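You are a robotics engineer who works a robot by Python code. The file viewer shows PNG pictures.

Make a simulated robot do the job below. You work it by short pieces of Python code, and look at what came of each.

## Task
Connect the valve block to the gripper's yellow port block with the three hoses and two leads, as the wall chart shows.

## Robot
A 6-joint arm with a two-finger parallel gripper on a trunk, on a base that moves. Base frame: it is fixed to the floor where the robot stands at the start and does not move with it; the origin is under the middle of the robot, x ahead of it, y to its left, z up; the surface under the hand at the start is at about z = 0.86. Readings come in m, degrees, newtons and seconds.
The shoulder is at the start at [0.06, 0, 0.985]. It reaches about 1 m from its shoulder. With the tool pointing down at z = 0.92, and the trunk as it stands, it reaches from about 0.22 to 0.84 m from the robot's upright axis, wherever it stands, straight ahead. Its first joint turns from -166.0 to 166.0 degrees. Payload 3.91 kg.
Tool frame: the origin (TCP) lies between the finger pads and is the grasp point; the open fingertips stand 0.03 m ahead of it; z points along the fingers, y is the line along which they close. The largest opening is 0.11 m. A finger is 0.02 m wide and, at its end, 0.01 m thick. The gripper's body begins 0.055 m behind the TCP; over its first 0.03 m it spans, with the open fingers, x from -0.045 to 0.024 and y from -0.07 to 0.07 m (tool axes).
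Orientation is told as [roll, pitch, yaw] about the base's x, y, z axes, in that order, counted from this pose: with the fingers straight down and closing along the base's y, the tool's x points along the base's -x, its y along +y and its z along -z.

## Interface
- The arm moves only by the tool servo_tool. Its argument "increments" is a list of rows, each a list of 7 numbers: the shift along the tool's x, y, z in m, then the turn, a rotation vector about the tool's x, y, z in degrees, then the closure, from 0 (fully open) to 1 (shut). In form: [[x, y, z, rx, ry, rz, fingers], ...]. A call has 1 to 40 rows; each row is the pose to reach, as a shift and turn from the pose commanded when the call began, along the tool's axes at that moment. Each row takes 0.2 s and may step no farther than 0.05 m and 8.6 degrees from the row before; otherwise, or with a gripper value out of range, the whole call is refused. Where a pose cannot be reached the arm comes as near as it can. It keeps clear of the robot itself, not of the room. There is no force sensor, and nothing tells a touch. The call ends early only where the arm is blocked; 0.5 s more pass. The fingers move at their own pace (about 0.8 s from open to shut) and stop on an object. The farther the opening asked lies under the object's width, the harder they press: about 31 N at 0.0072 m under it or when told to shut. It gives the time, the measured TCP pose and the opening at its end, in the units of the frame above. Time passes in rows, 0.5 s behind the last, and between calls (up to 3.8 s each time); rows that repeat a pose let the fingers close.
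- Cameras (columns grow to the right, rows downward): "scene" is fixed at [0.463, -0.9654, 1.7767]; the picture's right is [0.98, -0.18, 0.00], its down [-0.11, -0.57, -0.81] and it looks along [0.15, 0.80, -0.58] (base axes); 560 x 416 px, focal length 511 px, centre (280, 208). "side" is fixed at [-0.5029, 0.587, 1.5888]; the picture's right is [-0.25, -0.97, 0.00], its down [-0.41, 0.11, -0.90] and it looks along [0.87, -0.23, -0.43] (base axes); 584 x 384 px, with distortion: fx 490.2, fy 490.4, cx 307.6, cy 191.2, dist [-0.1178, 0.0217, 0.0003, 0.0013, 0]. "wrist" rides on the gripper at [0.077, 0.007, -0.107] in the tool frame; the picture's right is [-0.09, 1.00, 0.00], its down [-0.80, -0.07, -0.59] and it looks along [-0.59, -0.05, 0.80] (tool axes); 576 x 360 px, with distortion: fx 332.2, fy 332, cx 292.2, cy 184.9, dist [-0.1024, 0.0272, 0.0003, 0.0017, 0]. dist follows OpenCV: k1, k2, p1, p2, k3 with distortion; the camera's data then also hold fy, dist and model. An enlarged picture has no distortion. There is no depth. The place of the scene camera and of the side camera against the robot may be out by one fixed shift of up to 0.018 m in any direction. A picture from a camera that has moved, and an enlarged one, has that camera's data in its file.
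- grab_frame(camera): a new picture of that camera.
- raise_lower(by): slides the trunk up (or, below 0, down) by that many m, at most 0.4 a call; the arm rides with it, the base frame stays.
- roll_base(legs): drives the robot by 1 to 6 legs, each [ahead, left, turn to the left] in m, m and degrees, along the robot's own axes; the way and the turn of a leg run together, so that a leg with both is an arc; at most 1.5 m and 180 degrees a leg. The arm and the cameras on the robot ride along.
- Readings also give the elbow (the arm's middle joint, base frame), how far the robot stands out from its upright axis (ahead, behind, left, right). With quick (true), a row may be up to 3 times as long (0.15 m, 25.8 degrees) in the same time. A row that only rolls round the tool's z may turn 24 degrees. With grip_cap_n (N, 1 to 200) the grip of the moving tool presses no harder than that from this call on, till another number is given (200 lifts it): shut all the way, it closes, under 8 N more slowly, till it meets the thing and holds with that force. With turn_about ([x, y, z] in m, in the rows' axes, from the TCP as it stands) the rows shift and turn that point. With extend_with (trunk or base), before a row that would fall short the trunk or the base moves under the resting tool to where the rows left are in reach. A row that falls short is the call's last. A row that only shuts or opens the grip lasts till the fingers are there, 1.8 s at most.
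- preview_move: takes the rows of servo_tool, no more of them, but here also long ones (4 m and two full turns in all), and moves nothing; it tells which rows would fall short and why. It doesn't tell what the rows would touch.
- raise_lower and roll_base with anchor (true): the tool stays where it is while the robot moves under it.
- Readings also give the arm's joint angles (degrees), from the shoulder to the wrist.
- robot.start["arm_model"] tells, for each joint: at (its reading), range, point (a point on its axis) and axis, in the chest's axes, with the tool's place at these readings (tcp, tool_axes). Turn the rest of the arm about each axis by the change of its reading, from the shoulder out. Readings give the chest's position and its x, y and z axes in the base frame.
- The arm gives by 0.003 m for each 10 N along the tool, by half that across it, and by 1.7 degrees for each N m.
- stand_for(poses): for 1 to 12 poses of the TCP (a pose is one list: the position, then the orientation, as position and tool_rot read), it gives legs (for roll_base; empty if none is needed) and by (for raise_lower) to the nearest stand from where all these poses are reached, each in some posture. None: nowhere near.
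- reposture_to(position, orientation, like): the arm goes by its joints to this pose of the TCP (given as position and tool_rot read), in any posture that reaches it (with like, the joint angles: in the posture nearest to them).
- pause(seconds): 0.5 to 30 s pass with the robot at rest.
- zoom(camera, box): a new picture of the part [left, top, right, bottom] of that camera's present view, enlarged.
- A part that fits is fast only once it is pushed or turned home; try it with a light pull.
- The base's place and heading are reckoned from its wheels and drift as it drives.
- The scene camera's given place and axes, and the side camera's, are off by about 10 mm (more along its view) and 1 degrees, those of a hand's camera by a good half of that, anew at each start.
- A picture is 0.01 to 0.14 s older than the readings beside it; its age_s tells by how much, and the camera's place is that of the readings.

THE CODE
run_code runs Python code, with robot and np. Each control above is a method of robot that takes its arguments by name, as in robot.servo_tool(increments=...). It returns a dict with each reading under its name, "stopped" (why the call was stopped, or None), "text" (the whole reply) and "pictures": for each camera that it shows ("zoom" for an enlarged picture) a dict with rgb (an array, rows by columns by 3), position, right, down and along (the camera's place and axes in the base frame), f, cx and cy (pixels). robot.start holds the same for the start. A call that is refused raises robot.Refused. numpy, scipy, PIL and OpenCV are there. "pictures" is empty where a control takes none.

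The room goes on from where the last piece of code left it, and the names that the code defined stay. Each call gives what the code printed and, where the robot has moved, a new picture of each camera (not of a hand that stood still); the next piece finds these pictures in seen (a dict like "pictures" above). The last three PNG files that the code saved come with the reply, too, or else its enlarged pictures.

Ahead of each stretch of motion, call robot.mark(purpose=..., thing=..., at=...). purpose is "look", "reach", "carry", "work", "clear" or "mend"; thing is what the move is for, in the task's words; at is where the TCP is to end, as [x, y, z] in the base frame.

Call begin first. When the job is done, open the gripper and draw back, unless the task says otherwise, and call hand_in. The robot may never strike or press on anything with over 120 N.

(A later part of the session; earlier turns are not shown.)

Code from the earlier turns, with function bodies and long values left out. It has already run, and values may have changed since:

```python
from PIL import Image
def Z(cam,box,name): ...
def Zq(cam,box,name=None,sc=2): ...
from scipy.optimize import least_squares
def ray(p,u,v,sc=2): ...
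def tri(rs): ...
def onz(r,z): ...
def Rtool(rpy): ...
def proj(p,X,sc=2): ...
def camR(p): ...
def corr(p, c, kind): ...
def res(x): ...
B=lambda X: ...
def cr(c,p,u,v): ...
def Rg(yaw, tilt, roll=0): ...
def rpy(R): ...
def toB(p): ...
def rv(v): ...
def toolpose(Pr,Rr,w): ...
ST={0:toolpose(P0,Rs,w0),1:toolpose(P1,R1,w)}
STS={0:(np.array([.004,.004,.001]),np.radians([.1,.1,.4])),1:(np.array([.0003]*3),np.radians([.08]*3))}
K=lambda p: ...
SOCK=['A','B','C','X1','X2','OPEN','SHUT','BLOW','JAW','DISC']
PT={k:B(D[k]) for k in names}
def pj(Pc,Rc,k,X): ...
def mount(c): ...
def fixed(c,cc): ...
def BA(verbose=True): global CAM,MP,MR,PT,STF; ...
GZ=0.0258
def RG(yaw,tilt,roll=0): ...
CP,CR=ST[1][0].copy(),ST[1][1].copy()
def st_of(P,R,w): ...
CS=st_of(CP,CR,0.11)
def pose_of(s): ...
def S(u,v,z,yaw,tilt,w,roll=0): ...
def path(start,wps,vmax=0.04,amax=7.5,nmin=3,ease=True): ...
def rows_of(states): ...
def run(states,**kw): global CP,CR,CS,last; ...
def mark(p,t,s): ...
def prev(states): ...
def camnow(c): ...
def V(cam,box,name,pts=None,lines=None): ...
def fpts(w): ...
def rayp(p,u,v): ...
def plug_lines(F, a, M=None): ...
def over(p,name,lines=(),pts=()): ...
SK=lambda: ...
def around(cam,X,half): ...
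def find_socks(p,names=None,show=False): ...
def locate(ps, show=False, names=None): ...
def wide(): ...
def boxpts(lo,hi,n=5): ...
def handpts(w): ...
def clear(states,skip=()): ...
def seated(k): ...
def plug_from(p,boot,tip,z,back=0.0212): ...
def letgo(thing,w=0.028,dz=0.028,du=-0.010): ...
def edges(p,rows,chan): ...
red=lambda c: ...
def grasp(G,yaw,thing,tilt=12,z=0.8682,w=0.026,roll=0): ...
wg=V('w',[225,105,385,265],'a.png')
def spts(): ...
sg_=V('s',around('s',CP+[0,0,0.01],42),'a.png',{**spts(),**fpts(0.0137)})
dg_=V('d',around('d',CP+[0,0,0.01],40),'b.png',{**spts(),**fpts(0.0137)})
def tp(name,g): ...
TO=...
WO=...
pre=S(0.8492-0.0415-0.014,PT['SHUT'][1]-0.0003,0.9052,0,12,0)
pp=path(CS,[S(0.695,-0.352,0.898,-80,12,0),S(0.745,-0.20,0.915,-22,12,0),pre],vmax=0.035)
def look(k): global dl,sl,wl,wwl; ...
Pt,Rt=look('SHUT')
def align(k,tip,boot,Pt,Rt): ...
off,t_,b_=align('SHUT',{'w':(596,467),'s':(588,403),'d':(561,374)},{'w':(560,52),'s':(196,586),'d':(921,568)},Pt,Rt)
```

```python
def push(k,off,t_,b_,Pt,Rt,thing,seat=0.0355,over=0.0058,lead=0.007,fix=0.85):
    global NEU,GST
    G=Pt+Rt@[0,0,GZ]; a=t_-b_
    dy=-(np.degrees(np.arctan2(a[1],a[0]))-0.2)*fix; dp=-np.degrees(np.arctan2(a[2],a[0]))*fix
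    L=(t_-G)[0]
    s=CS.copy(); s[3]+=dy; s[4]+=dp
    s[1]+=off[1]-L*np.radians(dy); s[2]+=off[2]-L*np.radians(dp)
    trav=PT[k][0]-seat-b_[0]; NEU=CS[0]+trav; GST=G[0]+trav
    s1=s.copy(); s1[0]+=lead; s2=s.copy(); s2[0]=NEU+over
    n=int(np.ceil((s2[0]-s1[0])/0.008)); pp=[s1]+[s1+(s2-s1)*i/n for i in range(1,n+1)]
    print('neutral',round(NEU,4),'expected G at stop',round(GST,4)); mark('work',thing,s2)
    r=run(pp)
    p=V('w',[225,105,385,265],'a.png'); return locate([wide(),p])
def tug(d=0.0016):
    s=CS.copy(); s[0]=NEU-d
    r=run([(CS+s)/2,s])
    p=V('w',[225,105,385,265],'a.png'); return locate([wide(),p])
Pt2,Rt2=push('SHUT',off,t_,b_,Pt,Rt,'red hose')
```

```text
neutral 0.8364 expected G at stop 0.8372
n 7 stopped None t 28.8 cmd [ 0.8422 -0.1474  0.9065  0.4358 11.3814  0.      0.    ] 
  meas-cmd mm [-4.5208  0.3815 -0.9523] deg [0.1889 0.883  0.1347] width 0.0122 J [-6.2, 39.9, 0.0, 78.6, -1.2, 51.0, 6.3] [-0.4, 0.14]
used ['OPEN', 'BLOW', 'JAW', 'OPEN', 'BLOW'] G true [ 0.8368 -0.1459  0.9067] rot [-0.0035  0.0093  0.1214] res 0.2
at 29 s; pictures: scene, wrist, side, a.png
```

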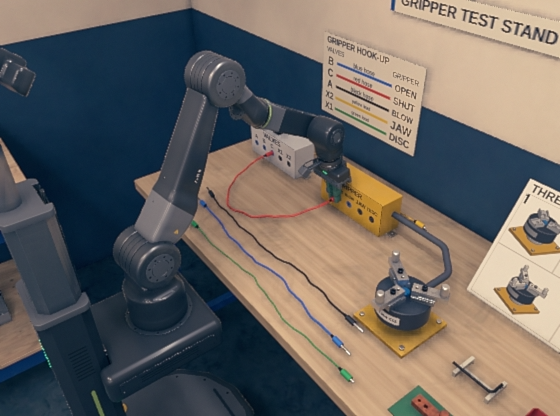

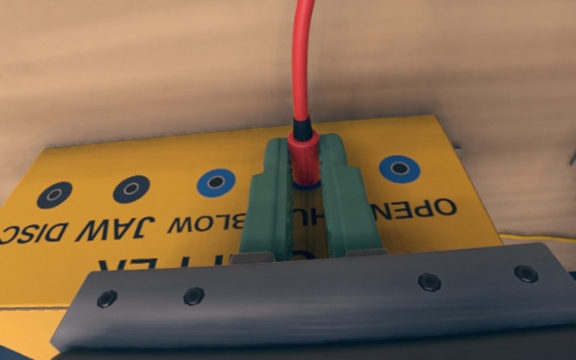

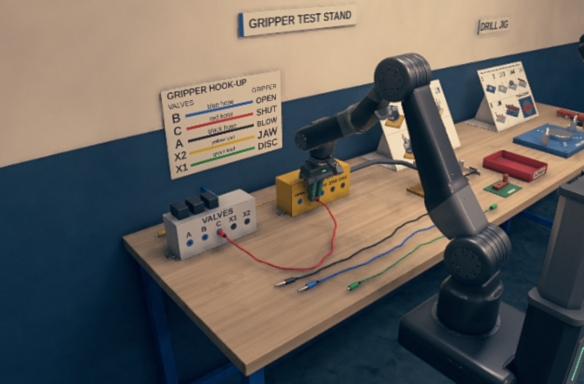

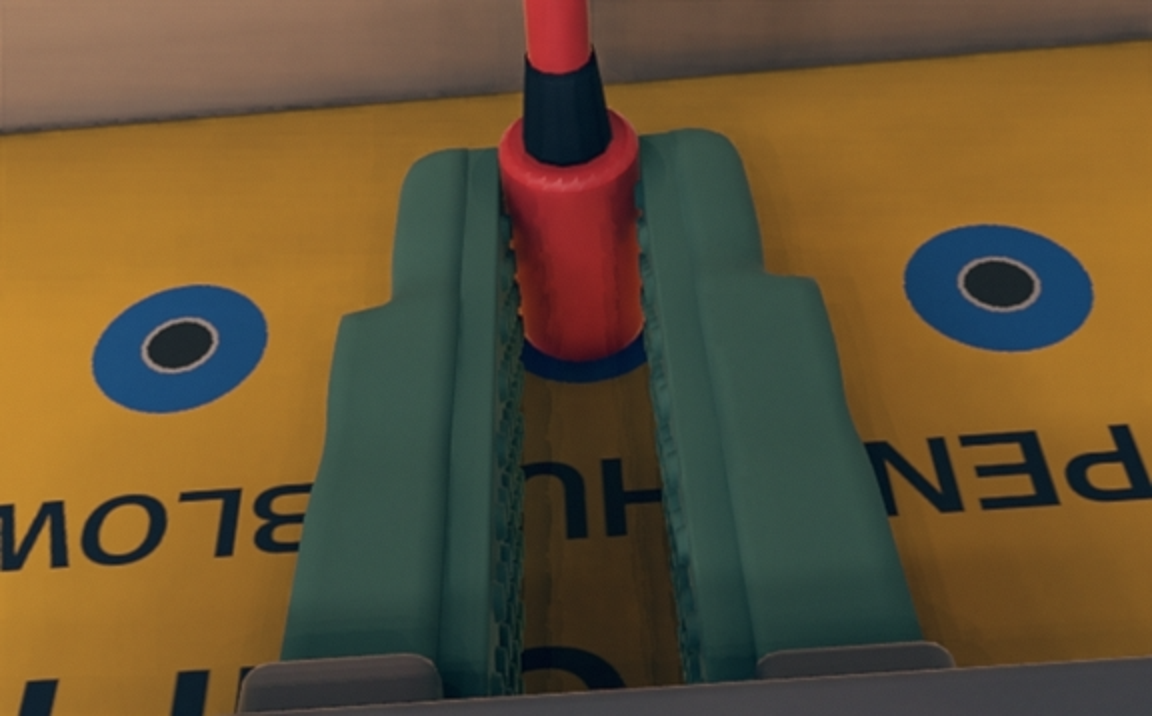

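```python
NEU-=0.0004
Pt3,Rt3=tug()
sb=V('s',[180,160,260,220],'b.png',{k:PT[k] for k in('blk1tip','blk1boot')})
db=V('d',[255,250,345,310],'c.png',{k:PT[k] for k in('blk1tip','blk1boot')})
print({k:PT[k] for k in('blk1tip','blk1boot')})
```

```text
n 2 stopped None t 29.5 cmd [ 0.8344 -0.1474  0.9065  0.4358 11.3814  0.      0.    ] 
  meas-cmd mm [ 3.0117  0.2897 -1.3523] deg [0.1953 0.0832 0.2361] width 0.0122 J [-6.2, 39.3, 0.0, 79.7, -1.2, 49.7, 6.2] [-0.4, 0.14]
used ['OPEN', 'BLOW', 'JAW', 'OPEN', 'BLOW'] G true [ 0.8368 -0.146   0.9065] rot [ 0.0004 -0.0041  0.2197] res 0.4
b.png blk1tip [392.6 376.4]
b.png blk1boot [526.5 501.2]
c.png blk1tip [255.5 451.3]
c.png blk1boot [522.8 325.5]
{'blk1tip': array([0.5969, 0.1887, 0.8673]), 'blk1boot': array([0.5949, 0.1248, 0.8682])}
at 30 s; pictures: scene, wrist, side, a.png, b.png, c.png
```

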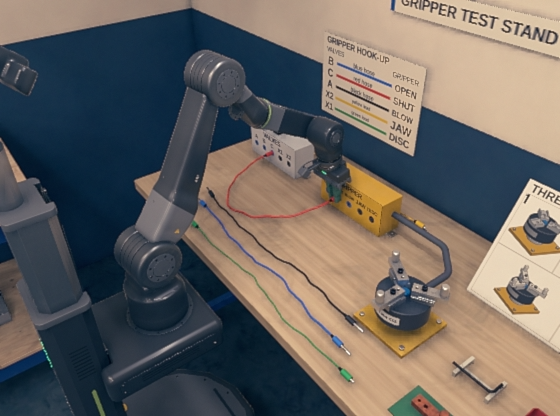

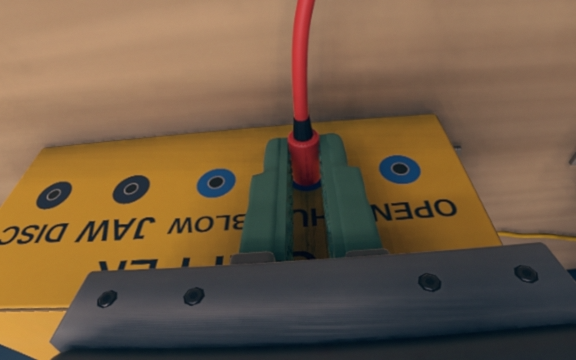

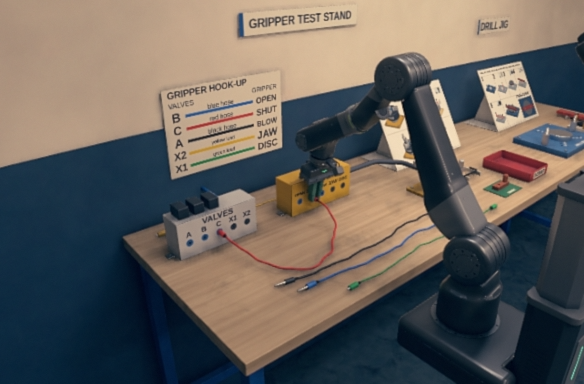

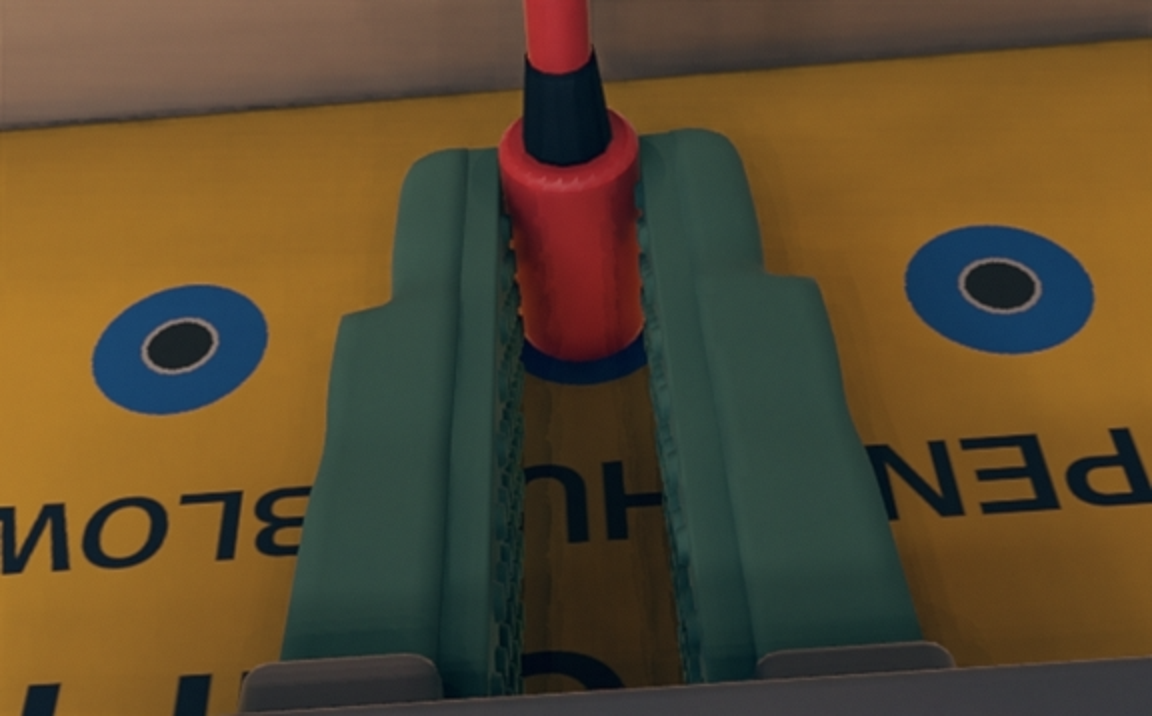

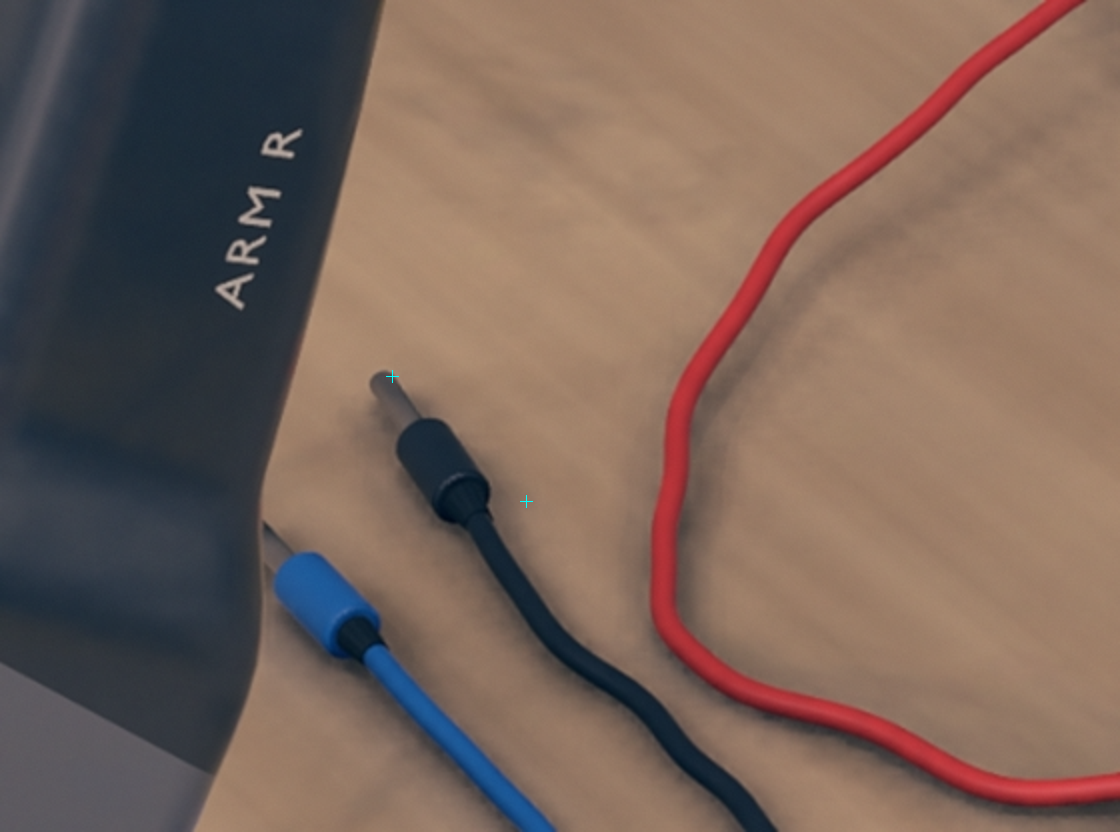

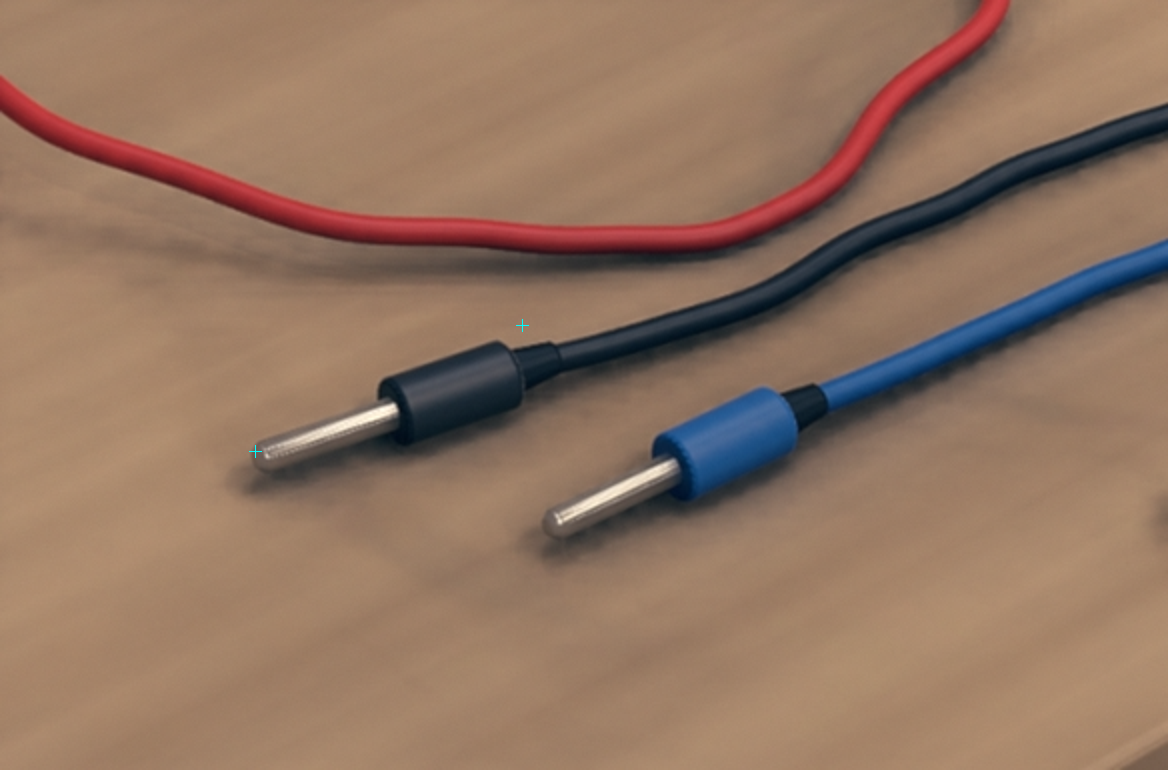

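```python
plug_from(sb,(479,519),(383,383),0.8678)
G,yaw=plug_from(db,(560,358),(267,456),0.8678)
r=letgo('red hose'); seated('SHUT')
h=S(G[0],G[1],0.868+0.035,yaw,12,0.034)
pp=path(CS,[S(0.75,-0.08,0.96,15,12,0.034),S(G[0]+0.025,G[1]-0.04,0.94,yaw-10,12,0.034),h],vmax=0.045)
clear(pp); mark('reach','black hose',h)
r=run(pp)
wa=V('w',[205,75,397,195],'a.png')
```

```text
boot [0.5832 0.1258 0.8678] tip [0.5935 0.187  0.8678] len 0.0621 G [0.5867 0.1467 0.8678] yaw 80.5
boot [0.5822 0.1257 0.8678] tip [0.5938 0.1882 0.8678] len 0.0636 G [0.5861 0.1465 0.8678] yaw 79.5
n 3 stopped None t 31.2 cmd [ 0.8244 -0.1474  0.9345  0.4358 11.3814  0.      0.028 ] 
  meas-cmd mm [-2.1813 -1.184  -1.3523] deg [ 0.0973  0.1818 -0.3837] width 0.0277 J [-6.3, 35.8, 0.0, 80.4, -1.3, 52.6, 6.8] [-0.4, 0.14]
clearance mm {'yellow': 18.6, 'plugSHUT': 18.6}
n 13 stopped None t 34.8 cmd [ 0.5861  0.1465  0.903  79.5126 12.      0.      0.034 ] 
  meas-cmd mm [-1.5994 -0.197   2.6638] deg [-0.1966  0.0367 -0.18  ] width 0.0338 J [-46.6, 25.1, 0.0, 101.6, 9.3, 43.6, -39.0] [-0.4, 0.14]
at 35 s; pictures: scene, wrist, side, a.png
```

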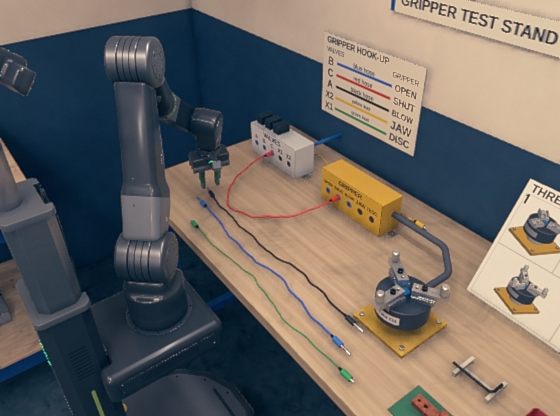

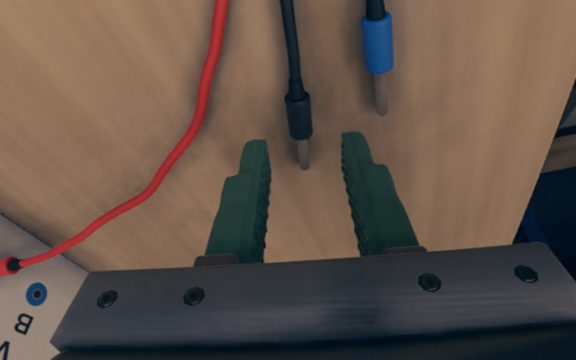

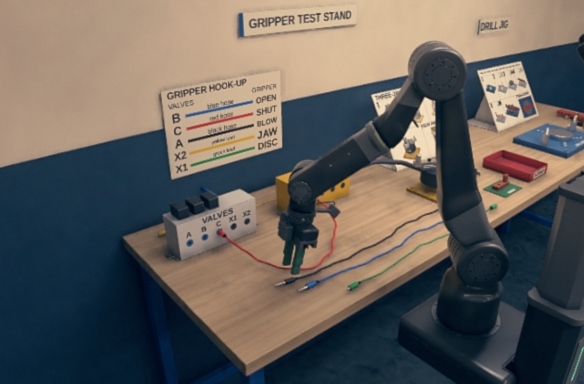

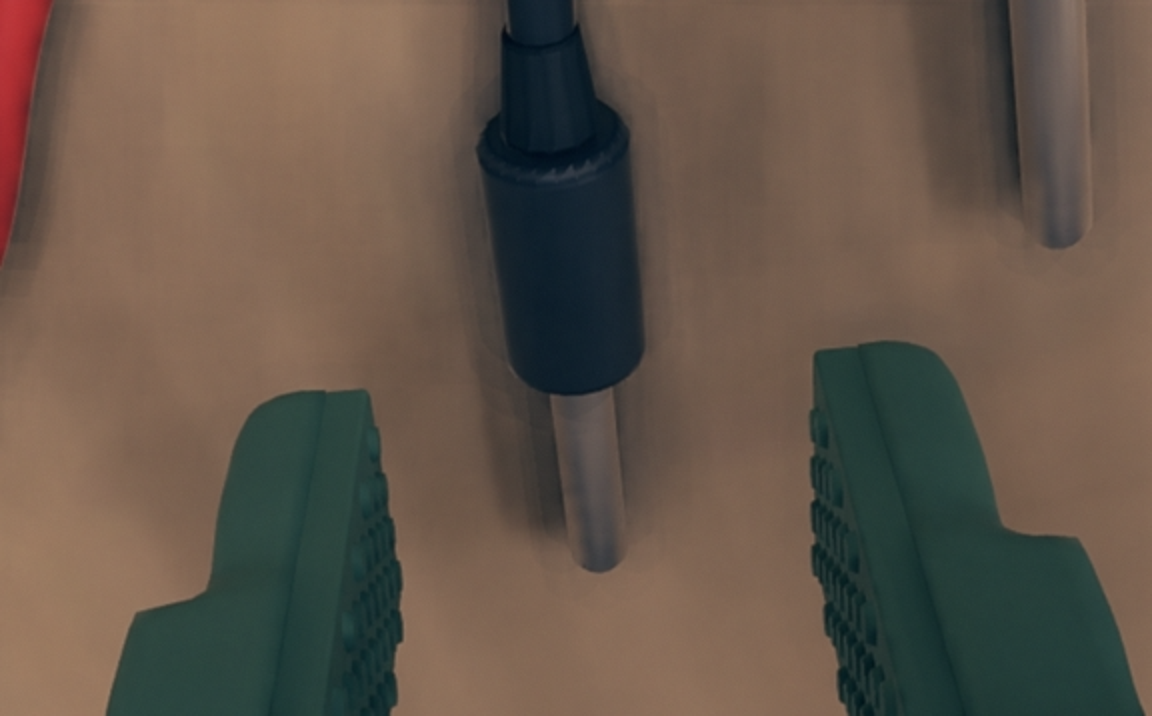

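```python
def plug_auto(p,boot,tip,L0=0.0634,back=0.0212,z0=0.868):
    b=onz(rayp(p,*boot),z0); t=onz(rayp(p,*tip),z0); L=np.linalg.norm(t-b); hc=p['cam'][0][2]-z0
    z=p['cam'][0][2]-hc*L0/L; print('z by length',round(z,4))
    z=0.3*z0+0.7*z
    G,yaw=plug_from(p,boot,tip,z,back); return G,yaw
G,yaw=plug_auto(wa,(540,28),(598,549))
r=grasp(G,yaw,'black hose',z=G[2]+0.0002)
wg=V('w',[225,105,385,265],'a.png')
```

```text
z by length 0.8647
boot [0.5846 0.1267 0.8657] tip [0.5954 0.1887 0.8657] len 0.063 G [0.5882 0.1476 0.8657] yaw 80.1
clearance mm {'table': -1.5}
n 5 stopped None t 36.7 cmd [ 0.5882  0.1476  0.8659 80.1216 12.      0.      0.    ] 
  meas-cmd mm [-0.7937  0.7311  1.2013] deg [-0.0168 -0.0964 -0.0098] width 0.0124 J [-46.3, 29.8, 0.0, 102.8, 10.9, 37.8, -42.0] [-0.4, 0.14]
at 37 s; pictures: scene, wrist, side, a.png
```

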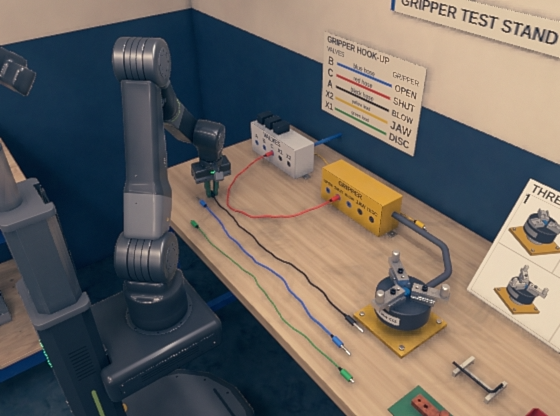

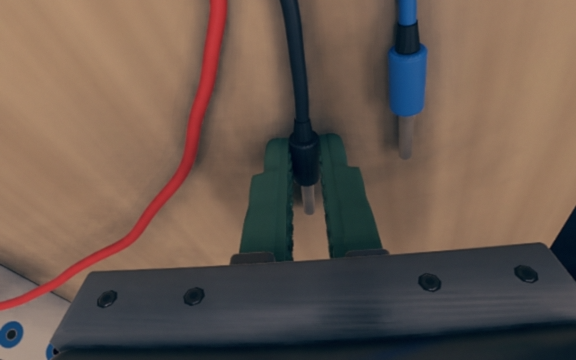

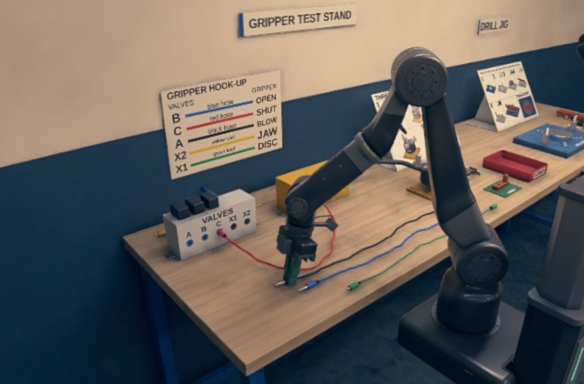

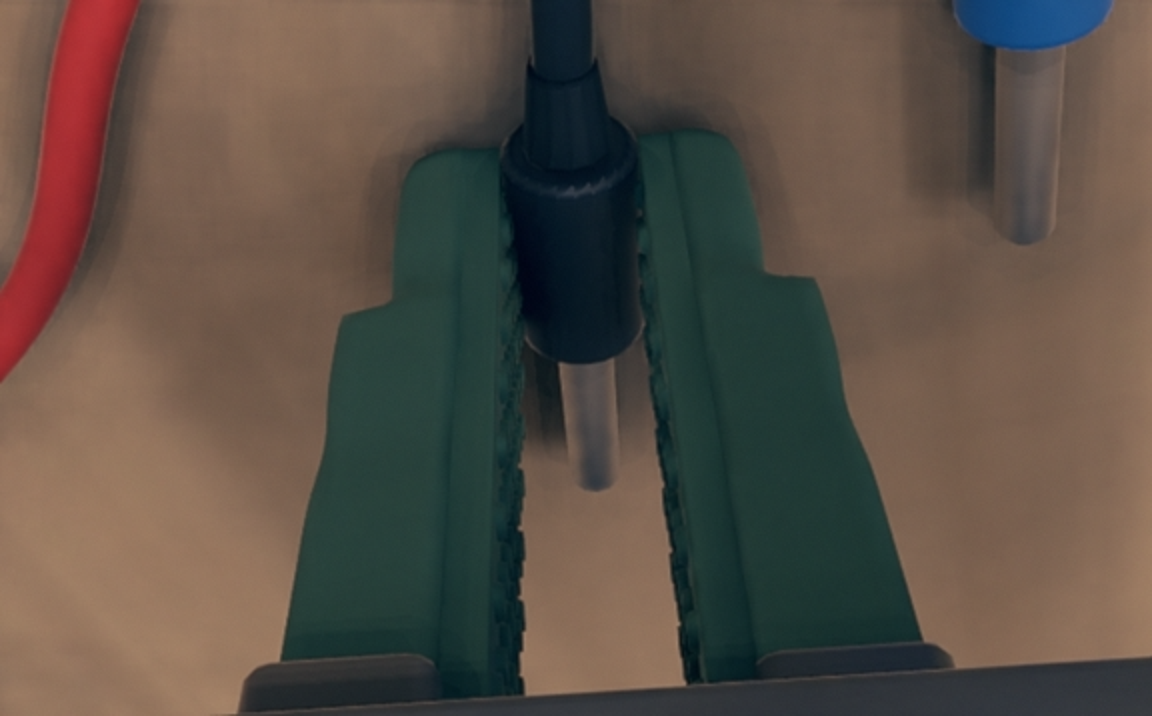

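```python
pre=S(0.8477-0.0425-0.014,PT['A'][1]+0.001,0.9046,0.2,12,0)
pp=path(CS,[S(0.595,0.16,0.905,76,12,0),S(0.70,0.268,0.935,35,12,0),S(0.765,0.2796,0.912,6,12,0),pre],vmax=0.035)
clear(pp); mark('carry','black hose',pre)
r=run(pp)
Pt,Rt=look('A')
```

```text
clearance mm {'table': 3.6}
n 14 stopped None t 40.6 cmd [ 0.7912  0.2796  0.9046  0.2    12.      0.      0.    ] 
  meas-cmd mm [-1.0952  0.1148  0.9638] deg [ 0.     -0.      0.2326] width 0.0124 J [-46.7, 51.9, 0.0, 57.6, -9.9, 62.5, 50.3] [-0.4, 0.14]
b.png A [672.5 380.7]
c.png A [506.1 305.1]
used ['A', 'B', 'A', 'B'] G true [0.7906 0.278  0.907 ] rot [-0.2097 -0.0055  0.1365] res 0.4
at 41 s; pictures: scene, wrist, side, a.png, b.png, c.png
```

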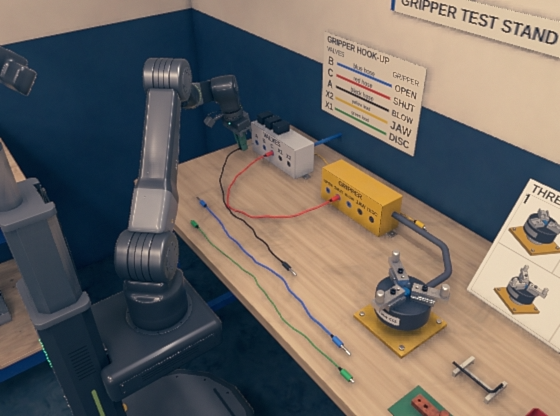

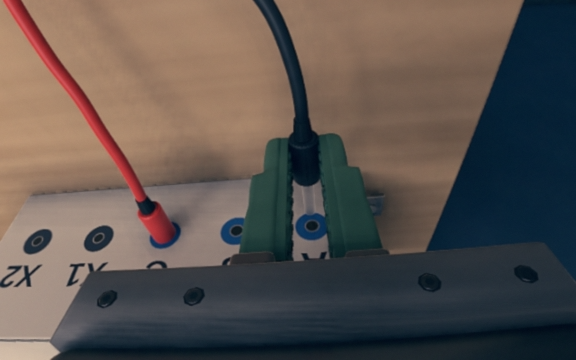

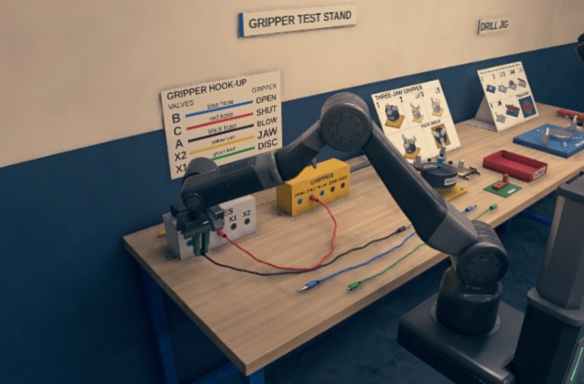

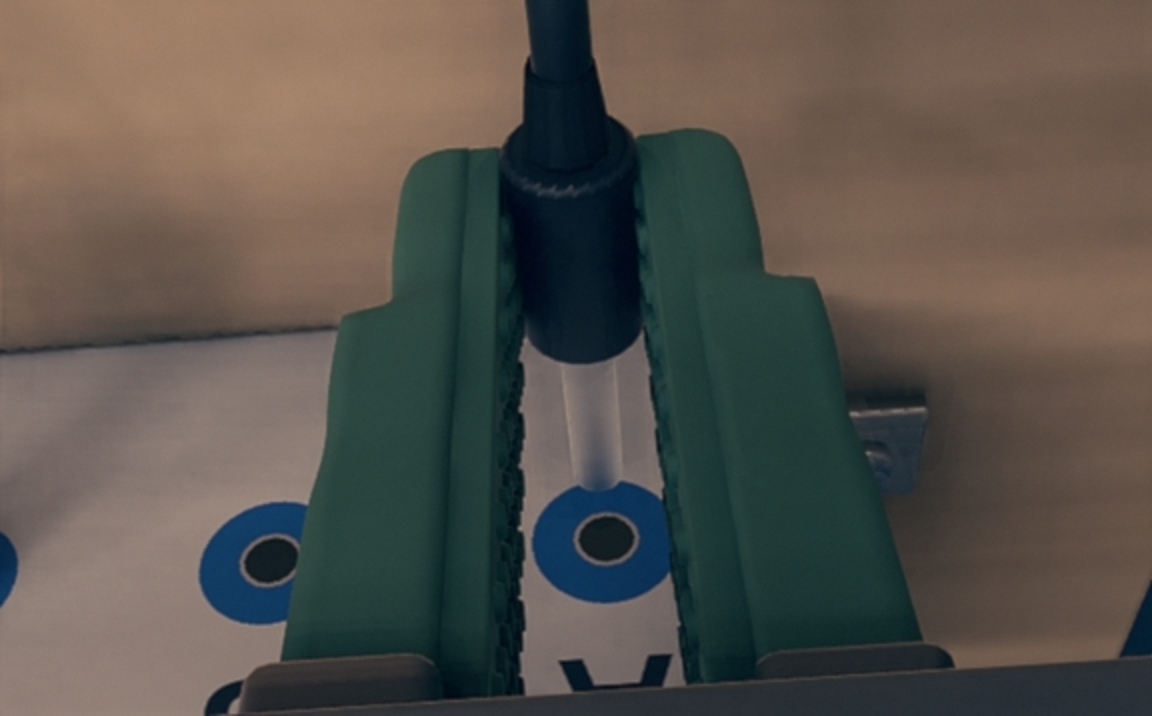

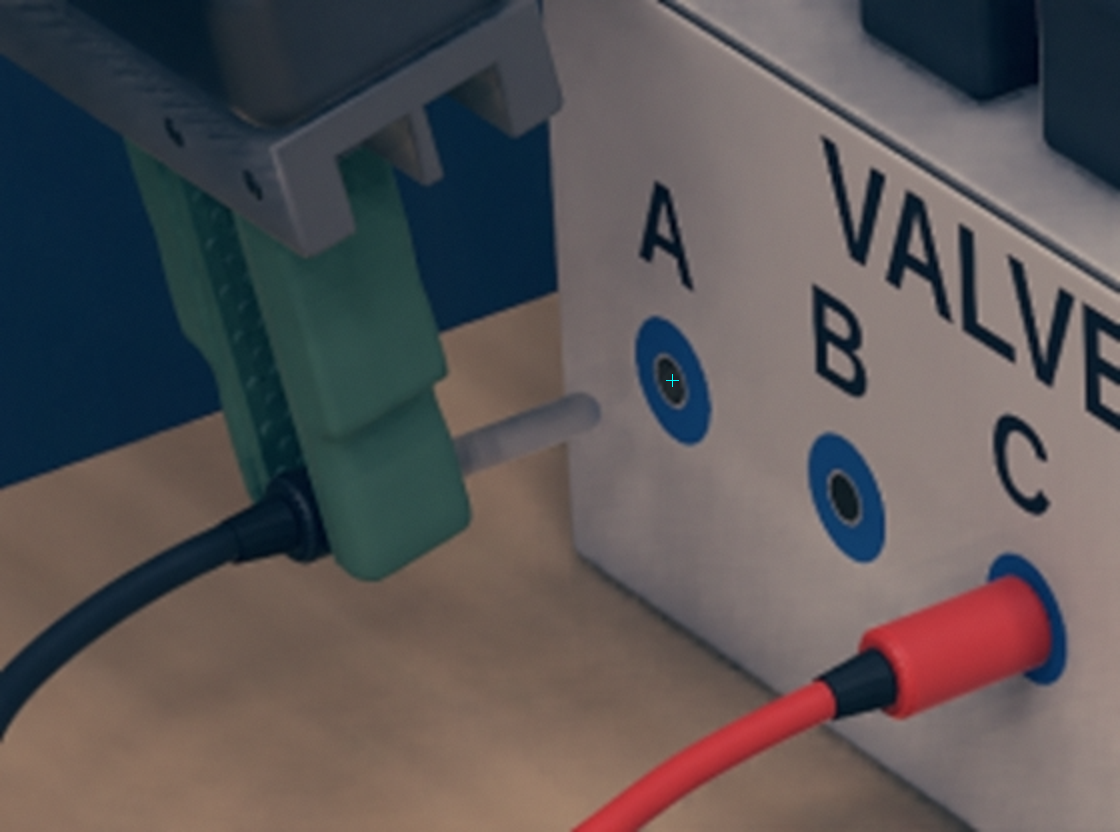

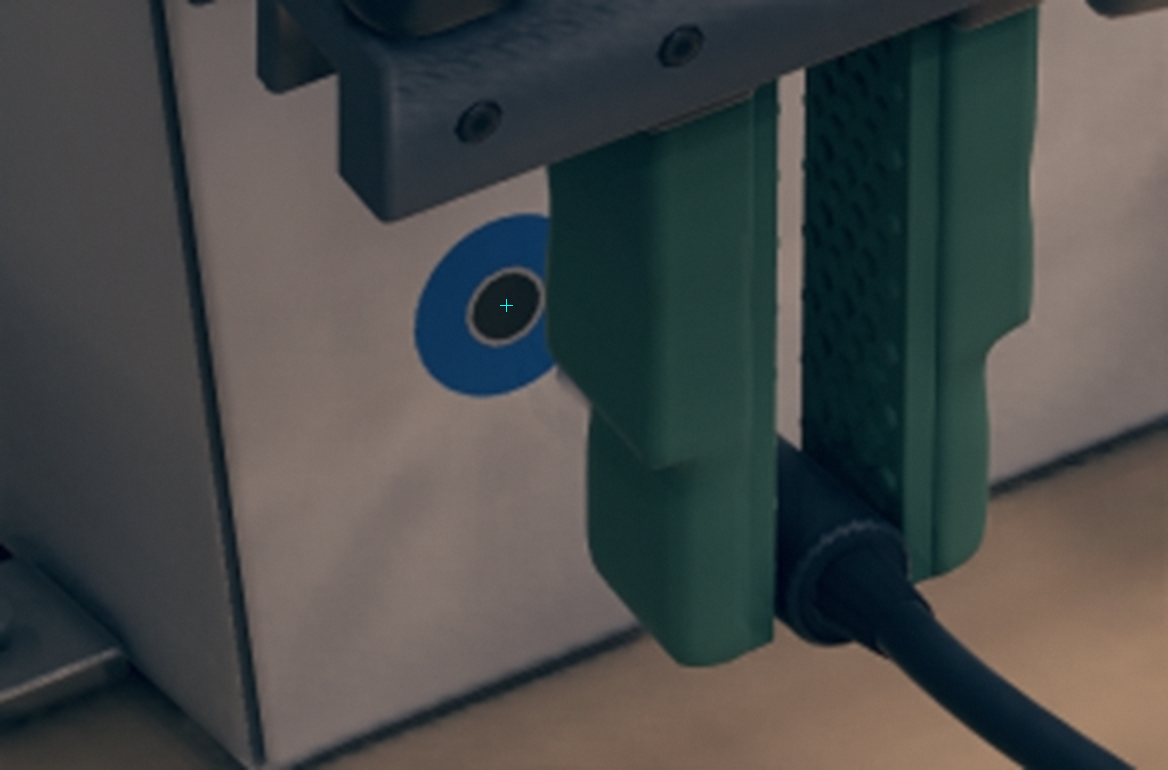

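```python
off,t_,b_=align('A',{'w':(598,468),'s':(581,411)},{'w':(560,61),'s':(230,542),'d':(908,633)},Pt,Rt)
```

```text
tip [0.8311 0.2783 0.9063] 0.5 boot [0.7683 0.2778 0.9054] 2.1 len 0.0627
socket-tip mm [16.6564  0.2824 -0.7125] yaw 0.5 pitch up 0.87 tip-G [40.4646  0.3086 -0.6395] boot-G [-22.2594  -0.2389  -1.5955]
at 41 s; pictures: none, as the robot has not moved
```

```python
off,t_,b_=align('A',{'w':(598,468),'s':(581,411)},{'w':(560,61),'s':(230,542)},Pt,Rt)
Pt2,Rt2=push('A',off,t_,b_,Pt,Rt,'black hose',seat=0.0356,fix=0.6)
```

```text
tip [0.8311 0.2783 0.9063] 0.5 boot [0.7684 0.2779 0.9056] 0.2 len 0.0626
socket-tip mm [16.6564  0.2824 -0.7125] yaw 0.4 pitch up 0.71 tip-G [40.4646  0.3086 -0.6395] boot-G [-22.1542  -0.1251  -1.4189]
neutral 0.8349 expected G at stop 0.8343
n 7 stopped None t 42.5 cmd [ 0.8407  0.28    0.9042  0.0819 11.5721  0.      0.    ] 
  meas-cmd mm [-4.6596  0.8984  1.1348] deg [-0.1962  0.4721 -0.1886] width 0.0124 J [-43.8, 57.2, 0.0, 46.9, -8.3, 68.3, 46.6] [-0.4, 0.14]
used ['B', 'B'] G true [0.8384 0.2772 0.903 ] rot [-0.004   0.0059 -0.0067] res 0.2
at 42 s; pictures: scene, wrist, side, a.png
```

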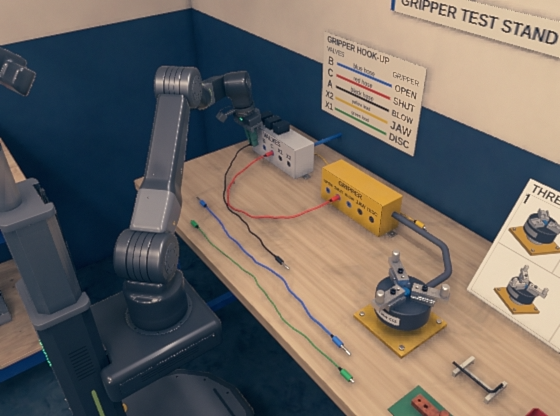

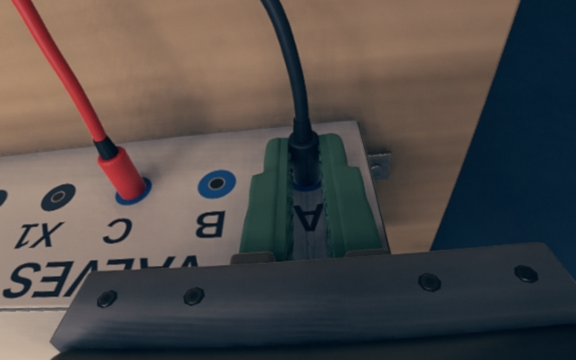

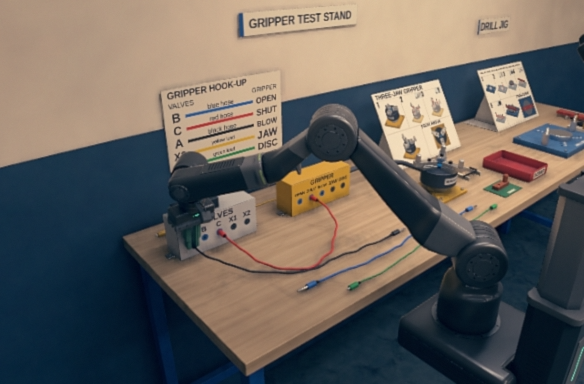

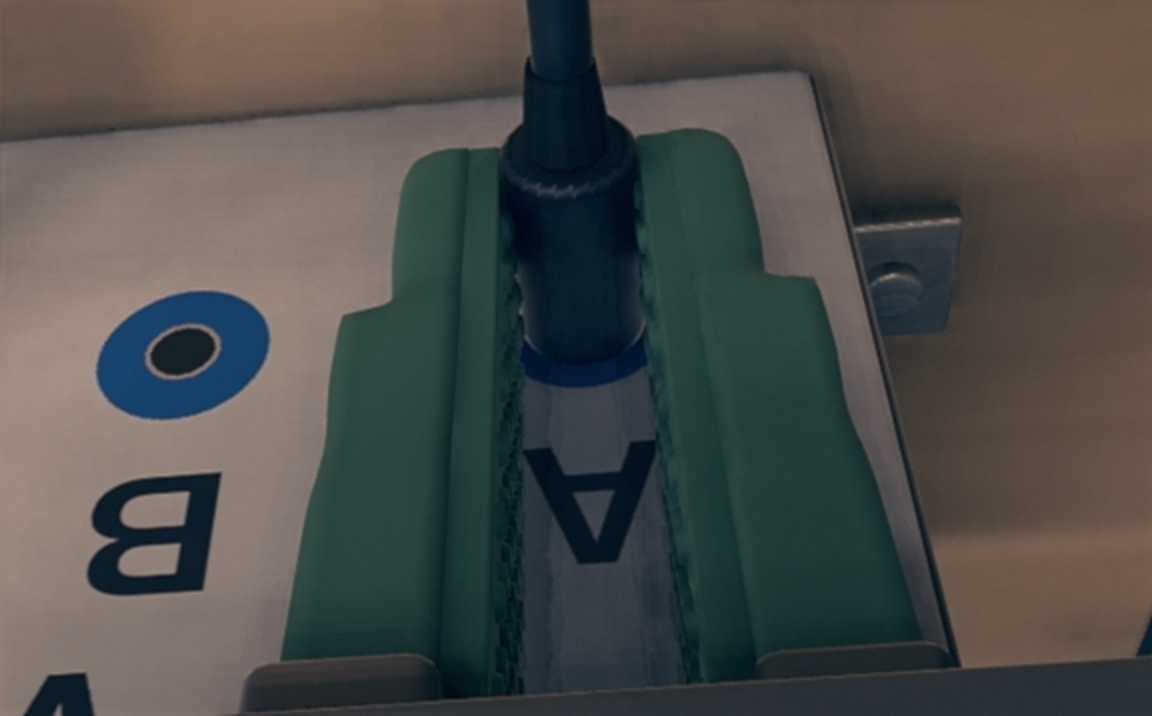

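```python
def wide(box=(20,70,560,330)):
    p=robot.zoom(camera='wrist',box=list(box))['pictures']['zoom']
    im=Image.fromarray(p['rgb']); p['big']=np.array(im.resize((im.width*2,im.height*2),Image.BICUBIC)); p['K']=K(p); p['cam']=tuple(a.copy() for a in camnow('w')); return p
_=locate([wide((20,120,250,260)),wide((110,110,510,300))])
Pt3,Rt3=tug()
_=locate([wide((20,120,250,260)),wide((110,110,510,300))])
sb=V('s',[240,230,320,290],'b.png')
db=V('d',[350,205,440,265],'c.png')
```

```text
used ['B', 'X1', 'B'] G true [0.8337 0.2791 0.9074] rot [-0.0304  0.0062 -0.0032] res 0.3
n 2 stopped None t 43.1 cmd [ 0.8333  0.28    0.9042  0.0819 11.5721  0.      0.    ] 
  meas-cmd mm [2.5168 0.8965 0.7348] deg [-0.1961 -0.1276 -0.3896] width 0.0124 J [-44.1, 56.7, 0.0, 48.0, -8.9, 67.1, 47.3] [-0.4, 0.14]
used ['B', 'X1', 'B'] G true [0.8336 0.2791 0.9073] rot [ 0.0134 -0.0064 -0.0228] res 0.5
used ['B', 'X1', 'B'] G true [0.8336 0.2791 0.9073] rot [ 0.0668 -0.0063 -0.0732] res 0.4
at 43 s; pictures: scene, wrist, side, a.png, b.png, c.png
```

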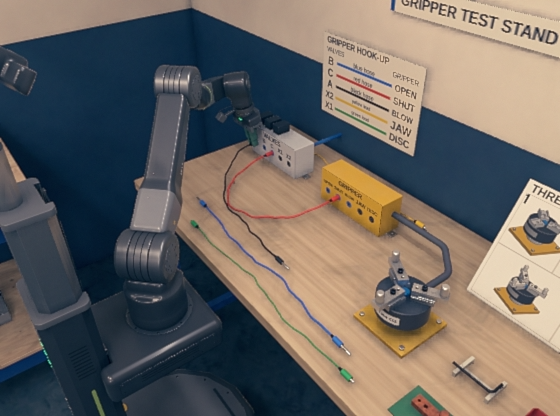

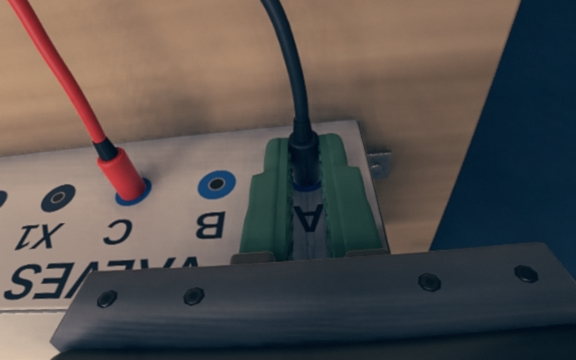

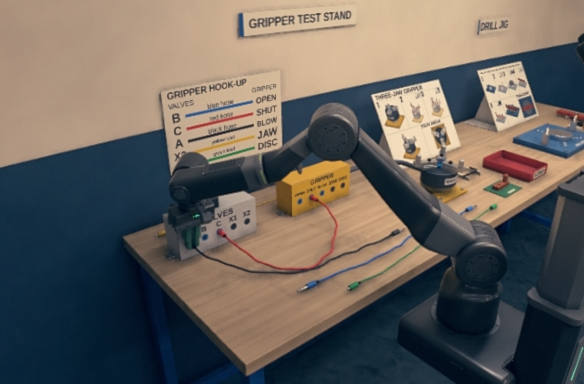

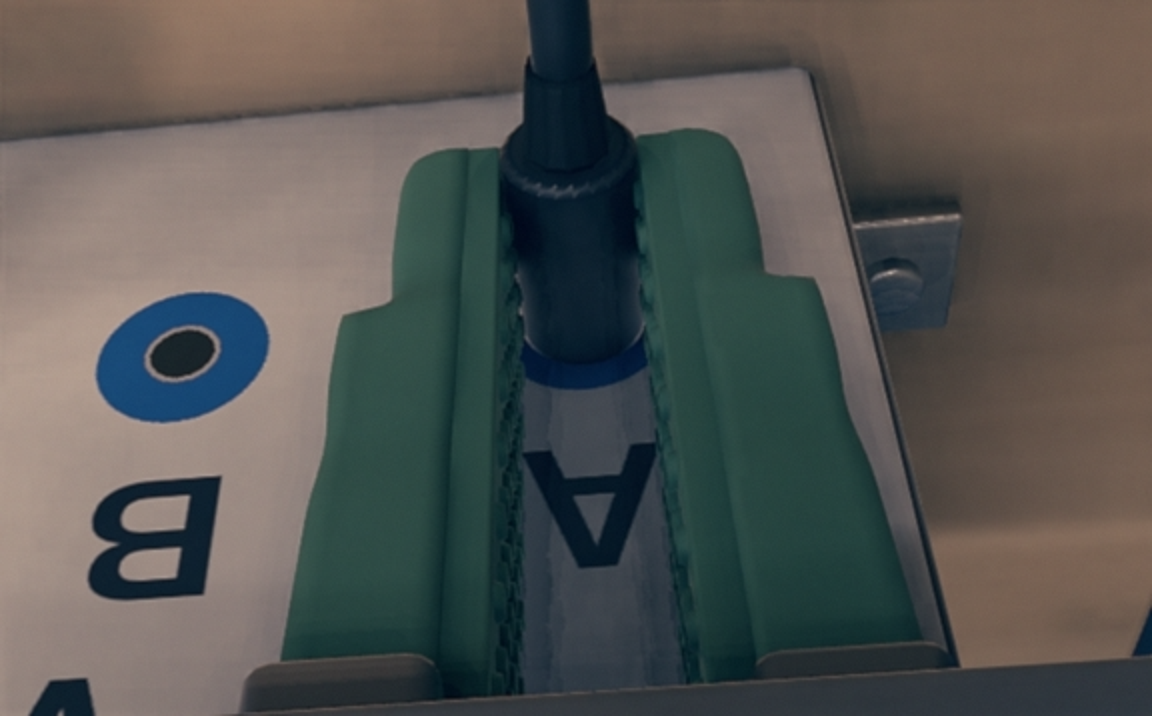

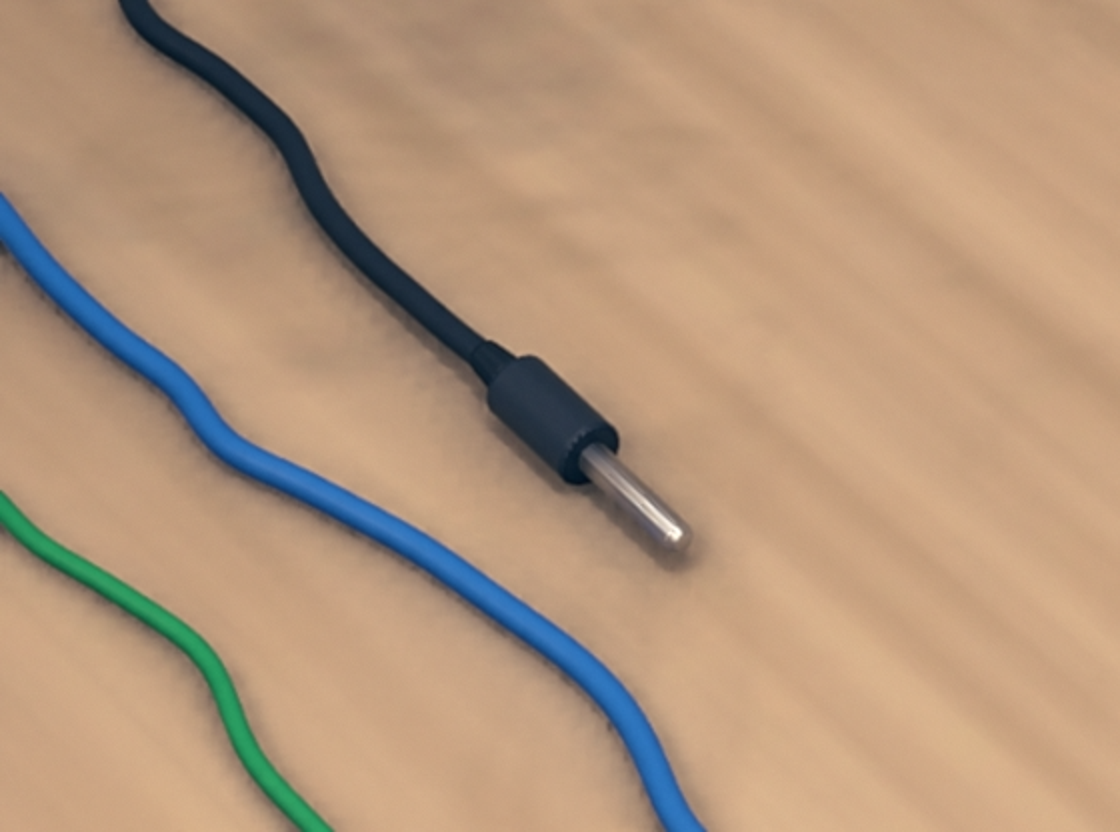

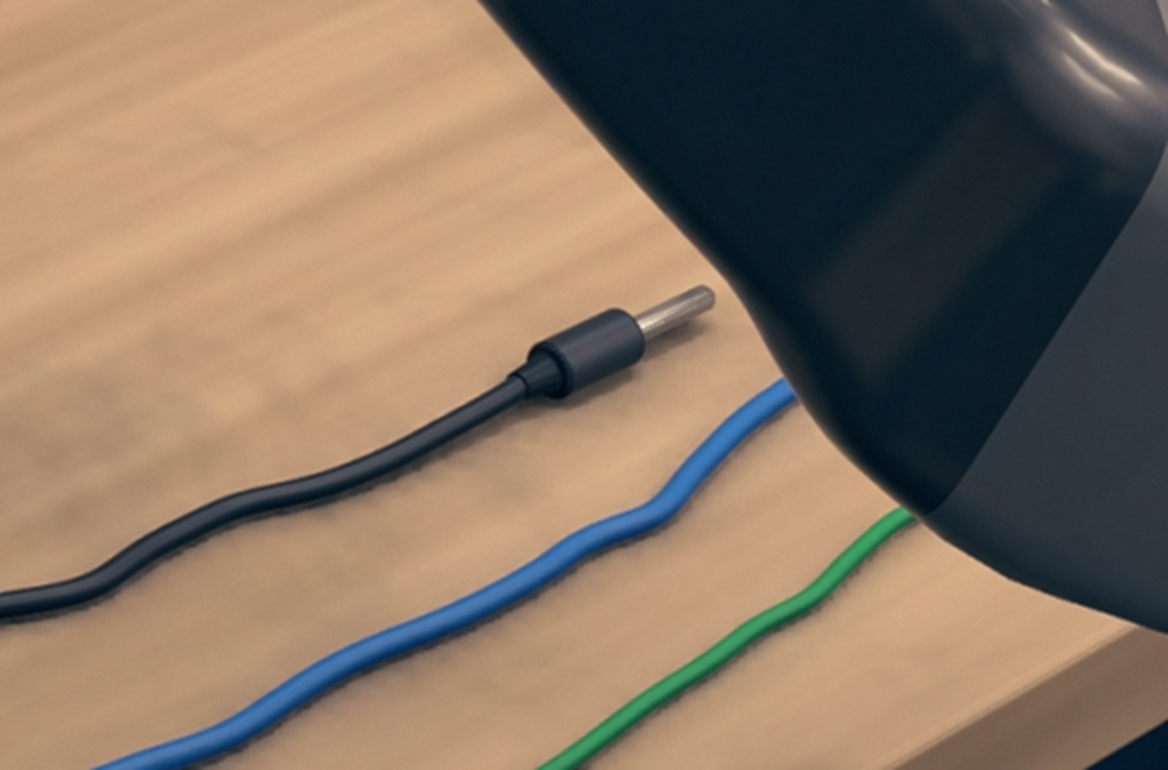

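```python
plug_from(db,(519,386),(703,297),0.8678)
G,yaw=plug_from(sb,(478,351),(673,534),0.8678)
r=letgo('black hose'); seated('A')
h=S(G[0],G[1]-0.002,0.868+0.035,yaw,12,0.034)
pp=path(CS,[S(0.745,0.20,0.965,-15,12,0.034),S(G[0]+0.025,G[1]+0.06,0.945,yaw+10,12,0.034),h],vmax=0.045)
clear(pp); mark('reach','black hose',h)
r=run(pp)
wa=V('w',[205,70,397,190],'a.png')
```

```text
boot [ 0.5725 -0.2065  0.8678] tip [ 0.5718 -0.2693  0.8678] len 0.0629 G [ 0.5722 -0.2277  0.8678] yaw -90.6
boot [ 0.5727 -0.2065  0.8678] tip [ 0.5716 -0.27    0.8678] len 0.0636 G [ 0.5723 -0.2277  0.8678] yaw -91.1
n 3 stopped None t 44.4 cmd [ 0.8233  0.28    0.9322  0.0819 11.5721  0.      0.028 ] 
  meas-cmd mm [-0.366   1.1871 -0.7652] deg [-0.1958 -0.0284  0.1106] width 0.0283 J [-44.8, 54.2, 0.0, 48.5, -8.8, 69.3, 47.1] [-0.4, 0.14]
clearance mm {'valve': 18.6, 'plugA': 16.6}
n 16 stopped None t 48.1 cmd [  0.5723  -0.2297   0.903  -91.0541  12.       0.       0.034 ] 
  meas-cmd mm [-1.2814 -2.8874 -2.4362] deg [ 0.098  -0.0998 -0.1926] width 0.0337 J [-3.4, 17.6, 0.0, 118.8, -16.7, 45.6, 106.5] [-0.4, 0.14]
at 48 s; pictures: scene, wrist, side, a.png
```

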